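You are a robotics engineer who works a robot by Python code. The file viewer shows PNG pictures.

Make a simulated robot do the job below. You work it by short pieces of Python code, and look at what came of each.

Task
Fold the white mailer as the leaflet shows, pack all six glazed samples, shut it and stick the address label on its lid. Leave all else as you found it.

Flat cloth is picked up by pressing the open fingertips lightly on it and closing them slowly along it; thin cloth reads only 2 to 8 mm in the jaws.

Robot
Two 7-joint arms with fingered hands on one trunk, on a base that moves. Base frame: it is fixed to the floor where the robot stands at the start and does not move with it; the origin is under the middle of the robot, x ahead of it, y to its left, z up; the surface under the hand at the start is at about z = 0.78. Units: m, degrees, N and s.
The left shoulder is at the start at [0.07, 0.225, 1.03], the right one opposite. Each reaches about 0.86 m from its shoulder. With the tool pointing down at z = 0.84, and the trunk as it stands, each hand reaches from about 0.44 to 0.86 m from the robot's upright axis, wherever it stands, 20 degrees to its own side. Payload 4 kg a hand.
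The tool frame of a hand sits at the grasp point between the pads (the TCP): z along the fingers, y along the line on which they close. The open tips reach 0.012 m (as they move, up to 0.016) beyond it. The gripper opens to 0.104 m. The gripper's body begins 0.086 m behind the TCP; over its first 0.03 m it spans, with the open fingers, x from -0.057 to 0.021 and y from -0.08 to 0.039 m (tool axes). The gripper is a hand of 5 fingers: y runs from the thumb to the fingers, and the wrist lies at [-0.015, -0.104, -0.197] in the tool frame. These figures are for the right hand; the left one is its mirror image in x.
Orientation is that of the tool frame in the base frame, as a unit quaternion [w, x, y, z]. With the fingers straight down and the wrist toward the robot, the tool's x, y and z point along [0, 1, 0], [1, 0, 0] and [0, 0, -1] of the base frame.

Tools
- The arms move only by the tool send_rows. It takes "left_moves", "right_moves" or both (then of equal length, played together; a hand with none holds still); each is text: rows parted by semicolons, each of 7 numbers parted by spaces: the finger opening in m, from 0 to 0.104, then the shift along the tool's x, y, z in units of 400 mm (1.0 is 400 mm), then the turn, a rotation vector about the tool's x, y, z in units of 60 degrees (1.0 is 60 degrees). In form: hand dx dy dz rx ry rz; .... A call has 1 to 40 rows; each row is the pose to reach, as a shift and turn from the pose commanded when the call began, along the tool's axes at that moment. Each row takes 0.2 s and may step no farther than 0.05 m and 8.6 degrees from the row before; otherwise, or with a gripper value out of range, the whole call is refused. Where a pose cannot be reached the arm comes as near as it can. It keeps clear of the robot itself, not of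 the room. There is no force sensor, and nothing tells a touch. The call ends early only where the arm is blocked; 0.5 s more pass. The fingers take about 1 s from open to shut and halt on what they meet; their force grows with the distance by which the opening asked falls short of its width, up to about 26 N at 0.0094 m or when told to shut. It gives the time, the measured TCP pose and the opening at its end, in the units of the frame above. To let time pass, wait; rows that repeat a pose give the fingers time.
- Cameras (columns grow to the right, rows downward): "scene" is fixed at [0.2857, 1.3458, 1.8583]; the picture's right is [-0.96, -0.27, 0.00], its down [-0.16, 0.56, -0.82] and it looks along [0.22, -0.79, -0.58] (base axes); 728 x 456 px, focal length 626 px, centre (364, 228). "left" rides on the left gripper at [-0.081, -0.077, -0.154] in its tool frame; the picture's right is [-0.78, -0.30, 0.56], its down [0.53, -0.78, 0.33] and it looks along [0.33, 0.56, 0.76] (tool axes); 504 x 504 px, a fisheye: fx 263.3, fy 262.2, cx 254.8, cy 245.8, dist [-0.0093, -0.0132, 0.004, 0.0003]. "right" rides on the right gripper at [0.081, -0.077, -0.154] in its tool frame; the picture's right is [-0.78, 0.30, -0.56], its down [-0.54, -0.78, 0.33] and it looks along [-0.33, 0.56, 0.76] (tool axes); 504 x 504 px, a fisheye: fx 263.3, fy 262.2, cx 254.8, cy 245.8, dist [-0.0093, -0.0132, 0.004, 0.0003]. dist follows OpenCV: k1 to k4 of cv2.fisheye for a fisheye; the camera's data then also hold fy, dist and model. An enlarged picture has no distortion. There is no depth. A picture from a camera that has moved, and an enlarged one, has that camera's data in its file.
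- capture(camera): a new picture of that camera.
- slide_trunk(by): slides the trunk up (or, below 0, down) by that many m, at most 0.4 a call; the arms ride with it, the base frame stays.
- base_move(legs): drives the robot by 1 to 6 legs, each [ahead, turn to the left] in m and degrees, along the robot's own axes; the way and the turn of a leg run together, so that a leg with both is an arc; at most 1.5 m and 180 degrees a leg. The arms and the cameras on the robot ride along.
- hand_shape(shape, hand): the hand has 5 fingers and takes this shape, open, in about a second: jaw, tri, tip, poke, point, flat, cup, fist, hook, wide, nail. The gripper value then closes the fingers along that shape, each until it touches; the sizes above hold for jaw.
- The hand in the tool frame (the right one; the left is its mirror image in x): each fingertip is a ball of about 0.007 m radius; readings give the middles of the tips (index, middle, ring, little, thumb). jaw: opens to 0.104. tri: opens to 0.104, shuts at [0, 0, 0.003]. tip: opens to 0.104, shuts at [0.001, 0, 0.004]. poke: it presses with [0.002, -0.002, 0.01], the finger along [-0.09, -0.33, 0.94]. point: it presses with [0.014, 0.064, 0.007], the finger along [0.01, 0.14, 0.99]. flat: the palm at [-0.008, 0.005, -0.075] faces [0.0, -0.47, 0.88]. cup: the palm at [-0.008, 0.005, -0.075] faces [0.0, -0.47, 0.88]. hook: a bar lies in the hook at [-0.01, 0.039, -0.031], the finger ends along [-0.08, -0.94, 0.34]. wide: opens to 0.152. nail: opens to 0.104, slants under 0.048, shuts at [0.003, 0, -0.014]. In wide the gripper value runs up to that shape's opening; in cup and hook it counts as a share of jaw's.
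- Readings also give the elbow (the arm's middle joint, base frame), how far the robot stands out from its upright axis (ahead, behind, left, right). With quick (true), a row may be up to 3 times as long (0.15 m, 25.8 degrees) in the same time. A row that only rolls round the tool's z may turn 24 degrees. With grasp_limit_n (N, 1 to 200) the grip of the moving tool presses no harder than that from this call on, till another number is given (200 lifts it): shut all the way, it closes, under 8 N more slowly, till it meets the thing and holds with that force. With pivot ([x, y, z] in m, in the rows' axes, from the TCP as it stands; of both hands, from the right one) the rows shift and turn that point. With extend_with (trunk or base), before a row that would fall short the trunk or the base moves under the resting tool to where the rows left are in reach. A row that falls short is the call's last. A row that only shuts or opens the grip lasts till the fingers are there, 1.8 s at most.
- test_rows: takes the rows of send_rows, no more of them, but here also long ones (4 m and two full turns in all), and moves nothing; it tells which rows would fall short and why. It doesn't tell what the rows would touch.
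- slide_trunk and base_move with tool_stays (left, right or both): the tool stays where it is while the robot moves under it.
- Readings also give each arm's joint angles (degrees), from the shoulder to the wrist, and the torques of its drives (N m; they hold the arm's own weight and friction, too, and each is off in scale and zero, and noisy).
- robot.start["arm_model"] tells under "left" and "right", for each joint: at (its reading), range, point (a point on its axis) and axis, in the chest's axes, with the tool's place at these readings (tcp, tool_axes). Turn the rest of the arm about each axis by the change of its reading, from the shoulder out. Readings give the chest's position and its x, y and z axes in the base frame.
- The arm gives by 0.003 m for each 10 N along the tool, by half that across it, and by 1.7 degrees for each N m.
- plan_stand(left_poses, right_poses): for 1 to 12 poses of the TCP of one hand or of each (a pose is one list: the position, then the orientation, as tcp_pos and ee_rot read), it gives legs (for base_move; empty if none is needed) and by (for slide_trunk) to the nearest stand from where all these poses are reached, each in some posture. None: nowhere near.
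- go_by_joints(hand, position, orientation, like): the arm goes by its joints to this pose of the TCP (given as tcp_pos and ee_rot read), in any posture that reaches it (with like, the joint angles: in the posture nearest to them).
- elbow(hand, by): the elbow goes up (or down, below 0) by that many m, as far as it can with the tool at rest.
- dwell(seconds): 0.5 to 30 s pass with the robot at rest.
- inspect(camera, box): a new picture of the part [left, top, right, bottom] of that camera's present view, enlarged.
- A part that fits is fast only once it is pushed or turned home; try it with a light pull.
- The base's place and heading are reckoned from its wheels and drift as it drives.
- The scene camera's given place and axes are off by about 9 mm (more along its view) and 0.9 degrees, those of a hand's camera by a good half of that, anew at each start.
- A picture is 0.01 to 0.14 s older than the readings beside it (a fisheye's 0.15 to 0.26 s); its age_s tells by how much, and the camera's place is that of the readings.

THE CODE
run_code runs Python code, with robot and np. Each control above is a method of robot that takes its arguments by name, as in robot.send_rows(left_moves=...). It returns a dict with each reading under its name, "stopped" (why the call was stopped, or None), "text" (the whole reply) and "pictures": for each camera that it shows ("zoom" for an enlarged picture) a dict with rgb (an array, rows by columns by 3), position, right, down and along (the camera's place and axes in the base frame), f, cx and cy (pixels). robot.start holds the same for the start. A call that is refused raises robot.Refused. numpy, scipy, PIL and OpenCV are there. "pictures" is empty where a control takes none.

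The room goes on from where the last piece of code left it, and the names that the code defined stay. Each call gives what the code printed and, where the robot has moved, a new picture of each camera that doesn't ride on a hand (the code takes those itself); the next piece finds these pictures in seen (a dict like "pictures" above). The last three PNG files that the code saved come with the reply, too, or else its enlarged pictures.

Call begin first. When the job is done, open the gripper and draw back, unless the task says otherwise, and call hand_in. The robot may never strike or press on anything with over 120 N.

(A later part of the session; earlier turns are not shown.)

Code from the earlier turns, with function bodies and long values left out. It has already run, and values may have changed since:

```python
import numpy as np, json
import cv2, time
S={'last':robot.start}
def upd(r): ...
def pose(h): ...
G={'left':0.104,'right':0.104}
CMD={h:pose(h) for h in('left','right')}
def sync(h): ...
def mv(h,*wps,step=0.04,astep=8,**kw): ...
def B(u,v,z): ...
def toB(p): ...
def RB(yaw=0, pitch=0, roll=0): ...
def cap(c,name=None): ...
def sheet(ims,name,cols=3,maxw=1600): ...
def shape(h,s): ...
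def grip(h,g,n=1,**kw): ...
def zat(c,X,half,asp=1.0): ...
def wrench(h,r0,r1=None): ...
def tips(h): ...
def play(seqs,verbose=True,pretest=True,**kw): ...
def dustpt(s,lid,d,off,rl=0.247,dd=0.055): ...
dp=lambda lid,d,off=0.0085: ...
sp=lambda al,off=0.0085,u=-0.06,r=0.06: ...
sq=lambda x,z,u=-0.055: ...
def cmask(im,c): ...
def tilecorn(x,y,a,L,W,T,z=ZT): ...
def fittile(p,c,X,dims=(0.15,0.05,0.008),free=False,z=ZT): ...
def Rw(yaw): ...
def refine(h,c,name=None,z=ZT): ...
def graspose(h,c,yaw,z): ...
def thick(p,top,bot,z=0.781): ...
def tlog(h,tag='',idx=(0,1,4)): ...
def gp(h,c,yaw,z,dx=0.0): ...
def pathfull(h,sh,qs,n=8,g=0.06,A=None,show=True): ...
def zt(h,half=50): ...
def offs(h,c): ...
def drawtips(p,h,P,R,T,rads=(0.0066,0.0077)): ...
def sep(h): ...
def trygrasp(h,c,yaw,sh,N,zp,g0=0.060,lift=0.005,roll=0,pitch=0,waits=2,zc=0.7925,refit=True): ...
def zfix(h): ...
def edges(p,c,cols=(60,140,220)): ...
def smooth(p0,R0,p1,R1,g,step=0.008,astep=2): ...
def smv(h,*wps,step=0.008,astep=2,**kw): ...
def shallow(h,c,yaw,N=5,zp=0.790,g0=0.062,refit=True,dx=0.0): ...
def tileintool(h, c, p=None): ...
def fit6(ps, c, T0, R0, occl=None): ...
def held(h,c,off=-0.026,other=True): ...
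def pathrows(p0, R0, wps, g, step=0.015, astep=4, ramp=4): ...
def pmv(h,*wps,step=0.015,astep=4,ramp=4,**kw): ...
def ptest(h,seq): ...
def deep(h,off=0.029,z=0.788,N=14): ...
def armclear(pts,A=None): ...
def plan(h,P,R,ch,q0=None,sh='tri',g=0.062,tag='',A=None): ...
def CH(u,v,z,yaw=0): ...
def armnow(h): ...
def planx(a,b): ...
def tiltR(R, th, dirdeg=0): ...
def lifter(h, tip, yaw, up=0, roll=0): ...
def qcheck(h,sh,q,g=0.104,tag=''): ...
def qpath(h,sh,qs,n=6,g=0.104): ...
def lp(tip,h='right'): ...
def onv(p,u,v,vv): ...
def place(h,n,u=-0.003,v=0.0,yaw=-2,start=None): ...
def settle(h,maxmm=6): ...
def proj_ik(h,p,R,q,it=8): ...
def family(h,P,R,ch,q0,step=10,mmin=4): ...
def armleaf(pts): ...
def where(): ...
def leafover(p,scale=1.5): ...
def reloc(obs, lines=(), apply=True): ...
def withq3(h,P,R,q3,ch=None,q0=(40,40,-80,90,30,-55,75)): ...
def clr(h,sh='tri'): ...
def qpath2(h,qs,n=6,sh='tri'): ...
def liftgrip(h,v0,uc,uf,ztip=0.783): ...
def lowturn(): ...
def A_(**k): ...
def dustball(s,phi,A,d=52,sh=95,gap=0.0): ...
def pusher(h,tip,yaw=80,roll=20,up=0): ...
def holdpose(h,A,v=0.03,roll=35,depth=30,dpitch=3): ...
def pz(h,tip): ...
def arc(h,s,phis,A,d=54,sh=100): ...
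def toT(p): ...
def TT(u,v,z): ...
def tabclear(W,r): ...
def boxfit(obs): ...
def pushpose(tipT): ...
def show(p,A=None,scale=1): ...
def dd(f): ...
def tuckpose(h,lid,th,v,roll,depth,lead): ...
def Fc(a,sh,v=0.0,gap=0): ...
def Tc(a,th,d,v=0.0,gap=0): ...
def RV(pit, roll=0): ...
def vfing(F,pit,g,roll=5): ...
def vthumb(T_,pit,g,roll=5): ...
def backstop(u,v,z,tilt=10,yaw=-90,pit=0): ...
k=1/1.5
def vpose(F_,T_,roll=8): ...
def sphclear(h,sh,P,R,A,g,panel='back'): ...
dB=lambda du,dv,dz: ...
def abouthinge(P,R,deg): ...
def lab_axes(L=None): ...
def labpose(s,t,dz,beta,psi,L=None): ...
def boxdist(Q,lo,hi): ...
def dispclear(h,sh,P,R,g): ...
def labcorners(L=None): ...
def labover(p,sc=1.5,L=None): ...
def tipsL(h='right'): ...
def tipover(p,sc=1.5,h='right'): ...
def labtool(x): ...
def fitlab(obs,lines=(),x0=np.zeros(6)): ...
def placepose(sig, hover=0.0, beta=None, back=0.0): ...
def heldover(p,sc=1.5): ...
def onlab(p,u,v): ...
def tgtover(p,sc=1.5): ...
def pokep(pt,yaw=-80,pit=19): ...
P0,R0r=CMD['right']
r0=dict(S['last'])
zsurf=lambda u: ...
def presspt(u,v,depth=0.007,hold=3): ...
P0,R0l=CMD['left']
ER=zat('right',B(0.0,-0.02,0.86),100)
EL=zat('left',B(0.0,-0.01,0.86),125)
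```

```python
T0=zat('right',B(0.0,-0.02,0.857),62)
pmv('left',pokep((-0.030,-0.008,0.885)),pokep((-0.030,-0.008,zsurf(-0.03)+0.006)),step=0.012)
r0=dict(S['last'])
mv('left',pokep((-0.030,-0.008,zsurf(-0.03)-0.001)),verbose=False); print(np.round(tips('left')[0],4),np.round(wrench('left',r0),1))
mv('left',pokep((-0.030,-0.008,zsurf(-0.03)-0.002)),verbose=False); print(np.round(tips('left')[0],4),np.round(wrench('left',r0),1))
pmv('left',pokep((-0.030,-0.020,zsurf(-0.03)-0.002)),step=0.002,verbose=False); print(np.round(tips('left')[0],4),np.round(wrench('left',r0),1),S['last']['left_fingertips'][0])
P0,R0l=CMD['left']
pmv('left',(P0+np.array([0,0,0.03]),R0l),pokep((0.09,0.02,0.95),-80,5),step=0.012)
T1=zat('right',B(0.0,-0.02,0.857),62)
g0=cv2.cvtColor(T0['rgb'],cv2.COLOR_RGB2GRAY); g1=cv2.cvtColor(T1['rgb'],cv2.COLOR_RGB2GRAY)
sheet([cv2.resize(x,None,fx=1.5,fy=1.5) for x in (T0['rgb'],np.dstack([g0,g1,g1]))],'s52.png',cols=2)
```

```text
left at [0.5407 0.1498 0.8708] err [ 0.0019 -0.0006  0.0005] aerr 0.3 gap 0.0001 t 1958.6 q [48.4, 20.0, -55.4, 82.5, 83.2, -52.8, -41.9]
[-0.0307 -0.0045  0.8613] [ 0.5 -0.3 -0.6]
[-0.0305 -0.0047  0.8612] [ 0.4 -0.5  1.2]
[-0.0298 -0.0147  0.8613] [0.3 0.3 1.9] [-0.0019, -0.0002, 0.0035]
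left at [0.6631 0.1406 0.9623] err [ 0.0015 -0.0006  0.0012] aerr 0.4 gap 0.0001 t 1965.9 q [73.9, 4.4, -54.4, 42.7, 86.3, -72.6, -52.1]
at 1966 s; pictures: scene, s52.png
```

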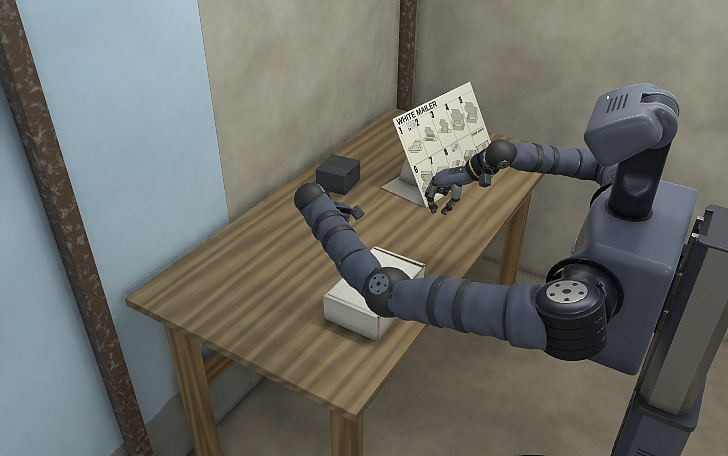

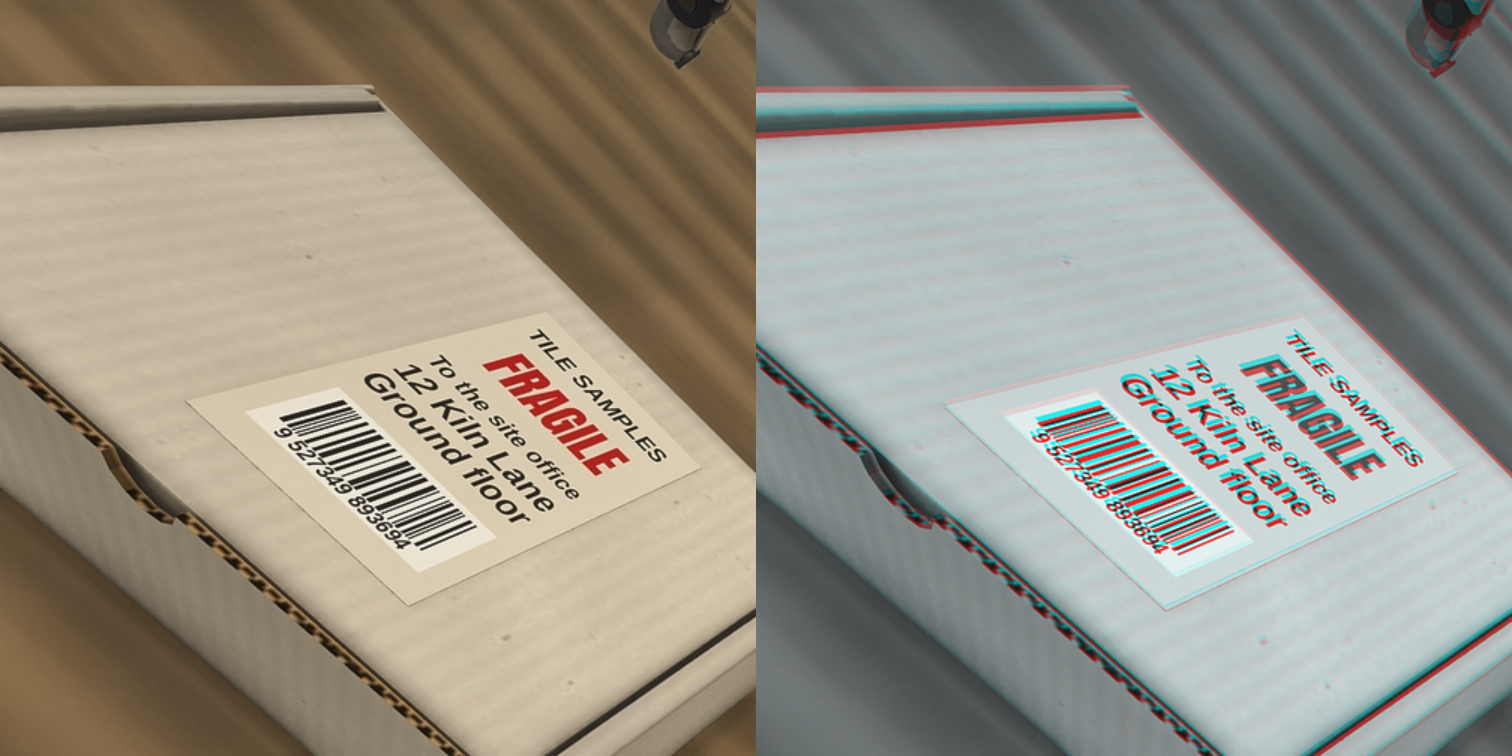

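```python
def shift(box):
    x0,y0,x1,y1=[int(v*k) for v in box]; t=g0[y0:y1,x0:x1].astype(np.float32); m=14
    X0,Y0=max(0,x0-m),max(0,y0-m); s=g1[Y0:y1+m,X0:x1+m].astype(np.float32)
    r=cv2.matchTemplate(s,t,cv2.TM_CCOEFF_NORMED); _,mx,_,l=cv2.minMaxLoc(r); return (l[0]+X0-x0,l[1]+Y0-y0,round(mx,2))
for nm,b in [('label barcode',(250,390,500,570)),('label top',(470,330,690,480)),('notch',(70,420,220,550)),('back-left corner',(320,70,410,140)),('lid speck',(480,615,535,660)),('table',(450,30,630,200))]: print(nm,shift(b))
EL=zat('left',B(0.0,-0.01,0.86),125); ERc=zat('right',B(-0.07,-0.10,0.857),45); ELc=zat('left',B(-0.07,0.11,0.857),45)
sheet([cv2.resize(x['rgb'],None,fx=1.5,fy=1.5) for x in (EL,ERc,ELc)],'s53.png',cols=2)
```

```text
label barcode (1, 3, 0.9)
label top (1, 3, 0.9)
notch (1, 3, 0.99)
back-left corner (1, 4, 1.0)
lid speck (1, 3, 0.97)
table (0, 3, 1.0)
at 1966 s; pictures: s53.png
```

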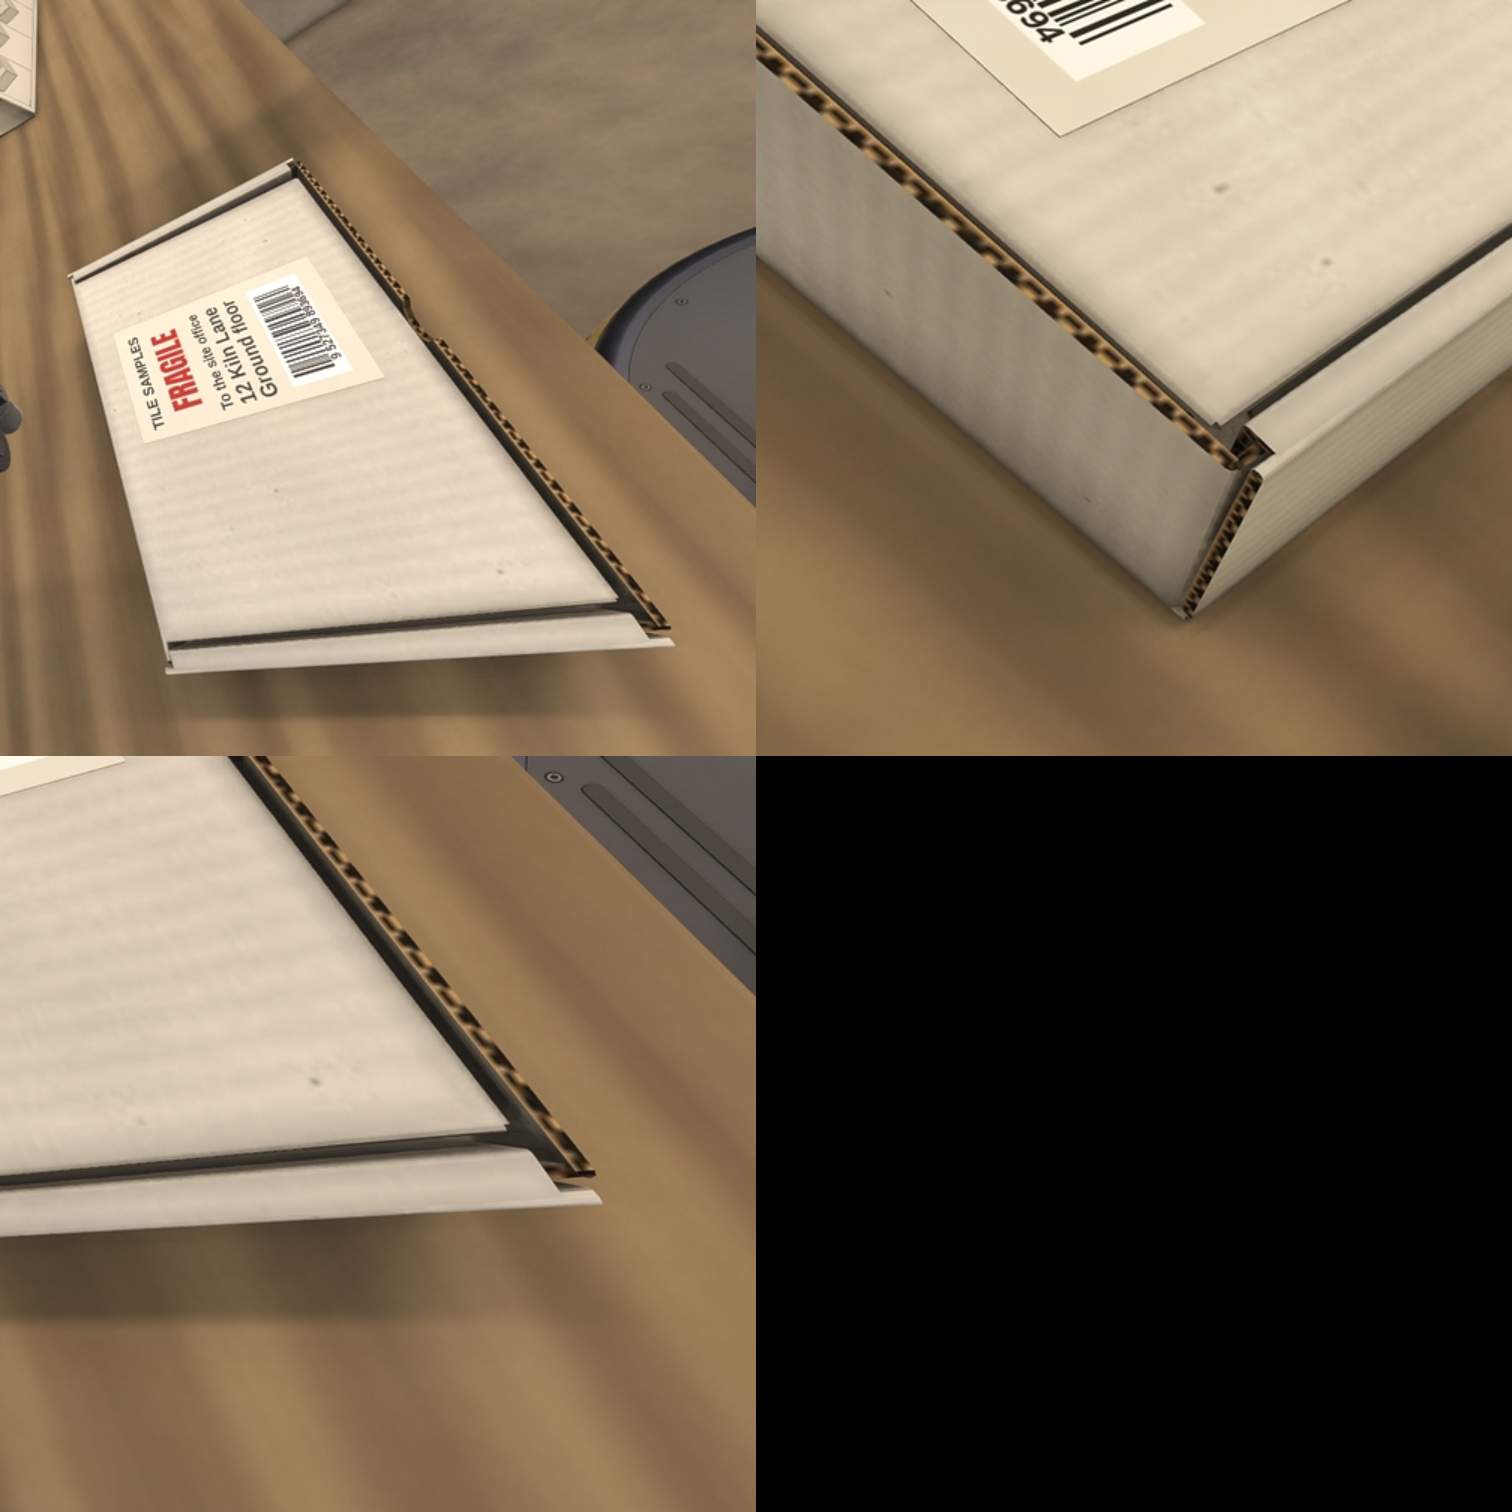

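```python
pmv('left',(B(-0.02,0.26,1.04),RB(-35,5)),step=0.02,astep=5)
shape('left','jaw'); grip('left',0.104,2)
pmv('right',(B(-0.08,-0.24,1.03),RB(25,5)),step=0.02,astep=5)
shape('right','jaw'); grip('right',0.104,2)
r=robot.base_move(legs=[[-0.15,0]]); upd(r); sync('left'); sync('right'); print(r['stopped'])
upd(robot.dwell(seconds=20))
print(S['last']['left_finger_gap'],S['last']['right_finger_gap'],toB(pose('left')[0]),toB(pose('right')[0]))
ps=cap('scene'); s0=robot.start['pictures']['scene']['rgb']
a0=cv2.cvtColor(np.ascontiguousarray(s0),cv2.COLOR_RGB2GRAY); a1=cv2.cvtColor(np.ascontiguousarray(ps['rgb']),cv2.COLOR_RGB2GRAY)
crop=lambda im: cv2.resize(np.ascontiguousarray(im[60:380,250:570]),None,fx=2.3,fy=2.3)
FR=zat('right',B(0,0,0.84),90); zs=zat('scene',B(0,0,0.83),50)
sheet([crop(s0),crop(np.dstack([a0,a1,a1])),cv2.resize(FR['rgb'],None,fx=1.46,fy=1.46),zs['rgb']],'s54.png',cols=2)
```

```text
left at [0.6253 0.3998 1.039 ] err [ 0.0007  0.0009 -0.001 ] aerr 0.3 gap 0.0001 t 1969.6 q [62.8, 54.6, -48.1, 109.1, 72.3, -71.5, 12.1]
left at [0.6252 0.3997 1.0392] err [ 0.0006  0.0008 -0.0008] aerr 0.3 gap 0.0975 t 1971.3 q [62.8, 54.6, -48.1, 109.1, 72.4, -71.5, 12.1]
right at [ 0.4223 -0.0631  1.0289] err [ 0.0013 -0.0014 -0.0011] aerr 0.2 gap 0.0105 t 1973.3 q [41.7, 70.6, -28.5, 120.1, 73.7, -69.4, 15.2]
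right at [ 0.4234 -0.0618  1.0292] err [ 0.0024 -0.0001 -0.0008] aerr 0.3 gap 0.1031 t 1975.2 q [41.7, 70.5, -28.5, 120.1, 73.6, -69.5, 15.3]
None
0.0975 0.1031 [-0.1683  0.2629  1.0387] [-0.2296 -0.2385  1.029 ]
at 1998 s; pictures: scene, s54.png
```

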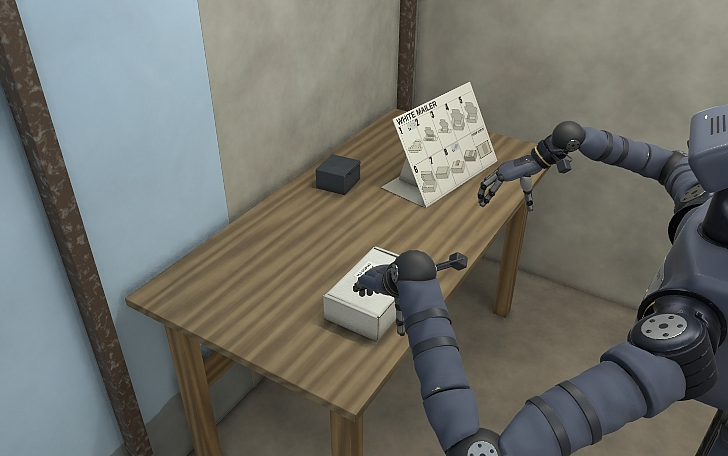

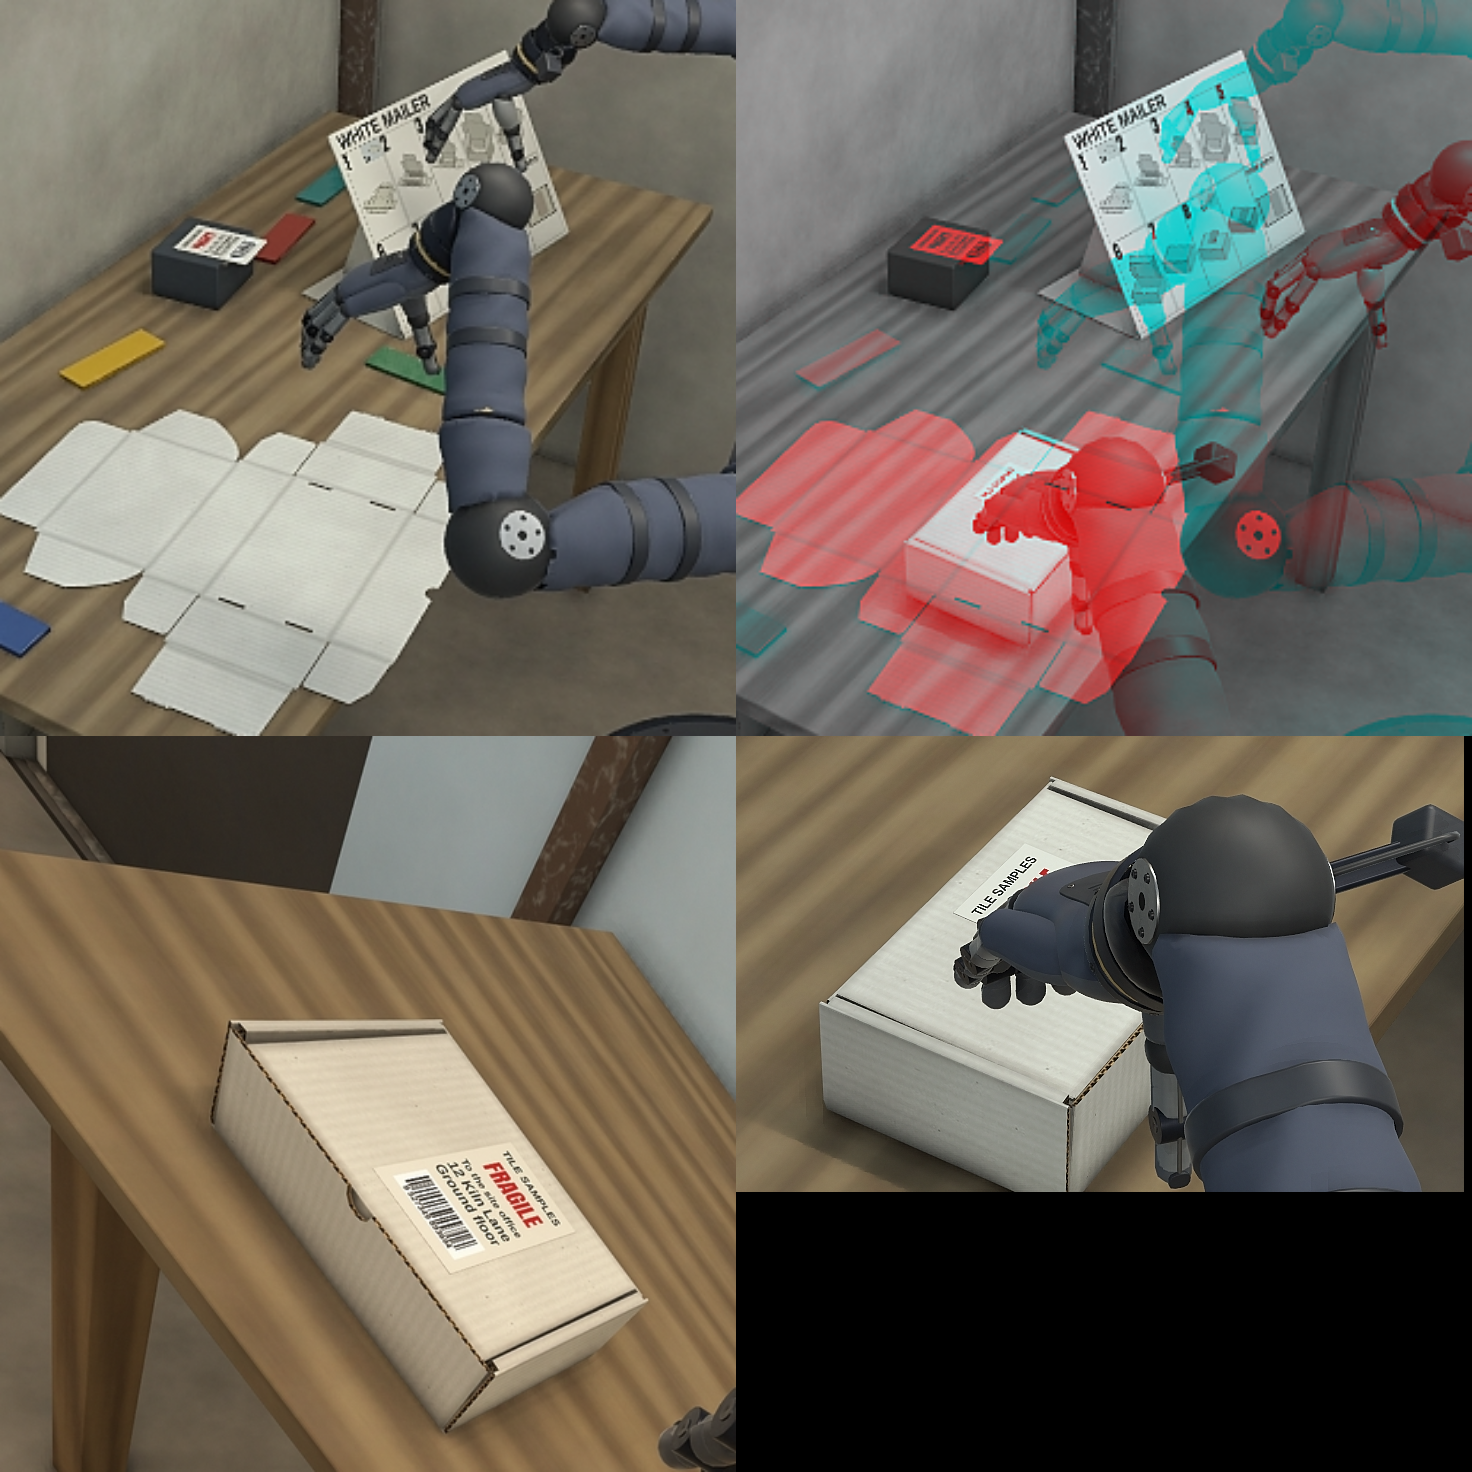

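Request:
hand_in()

```text
Handed in.
```

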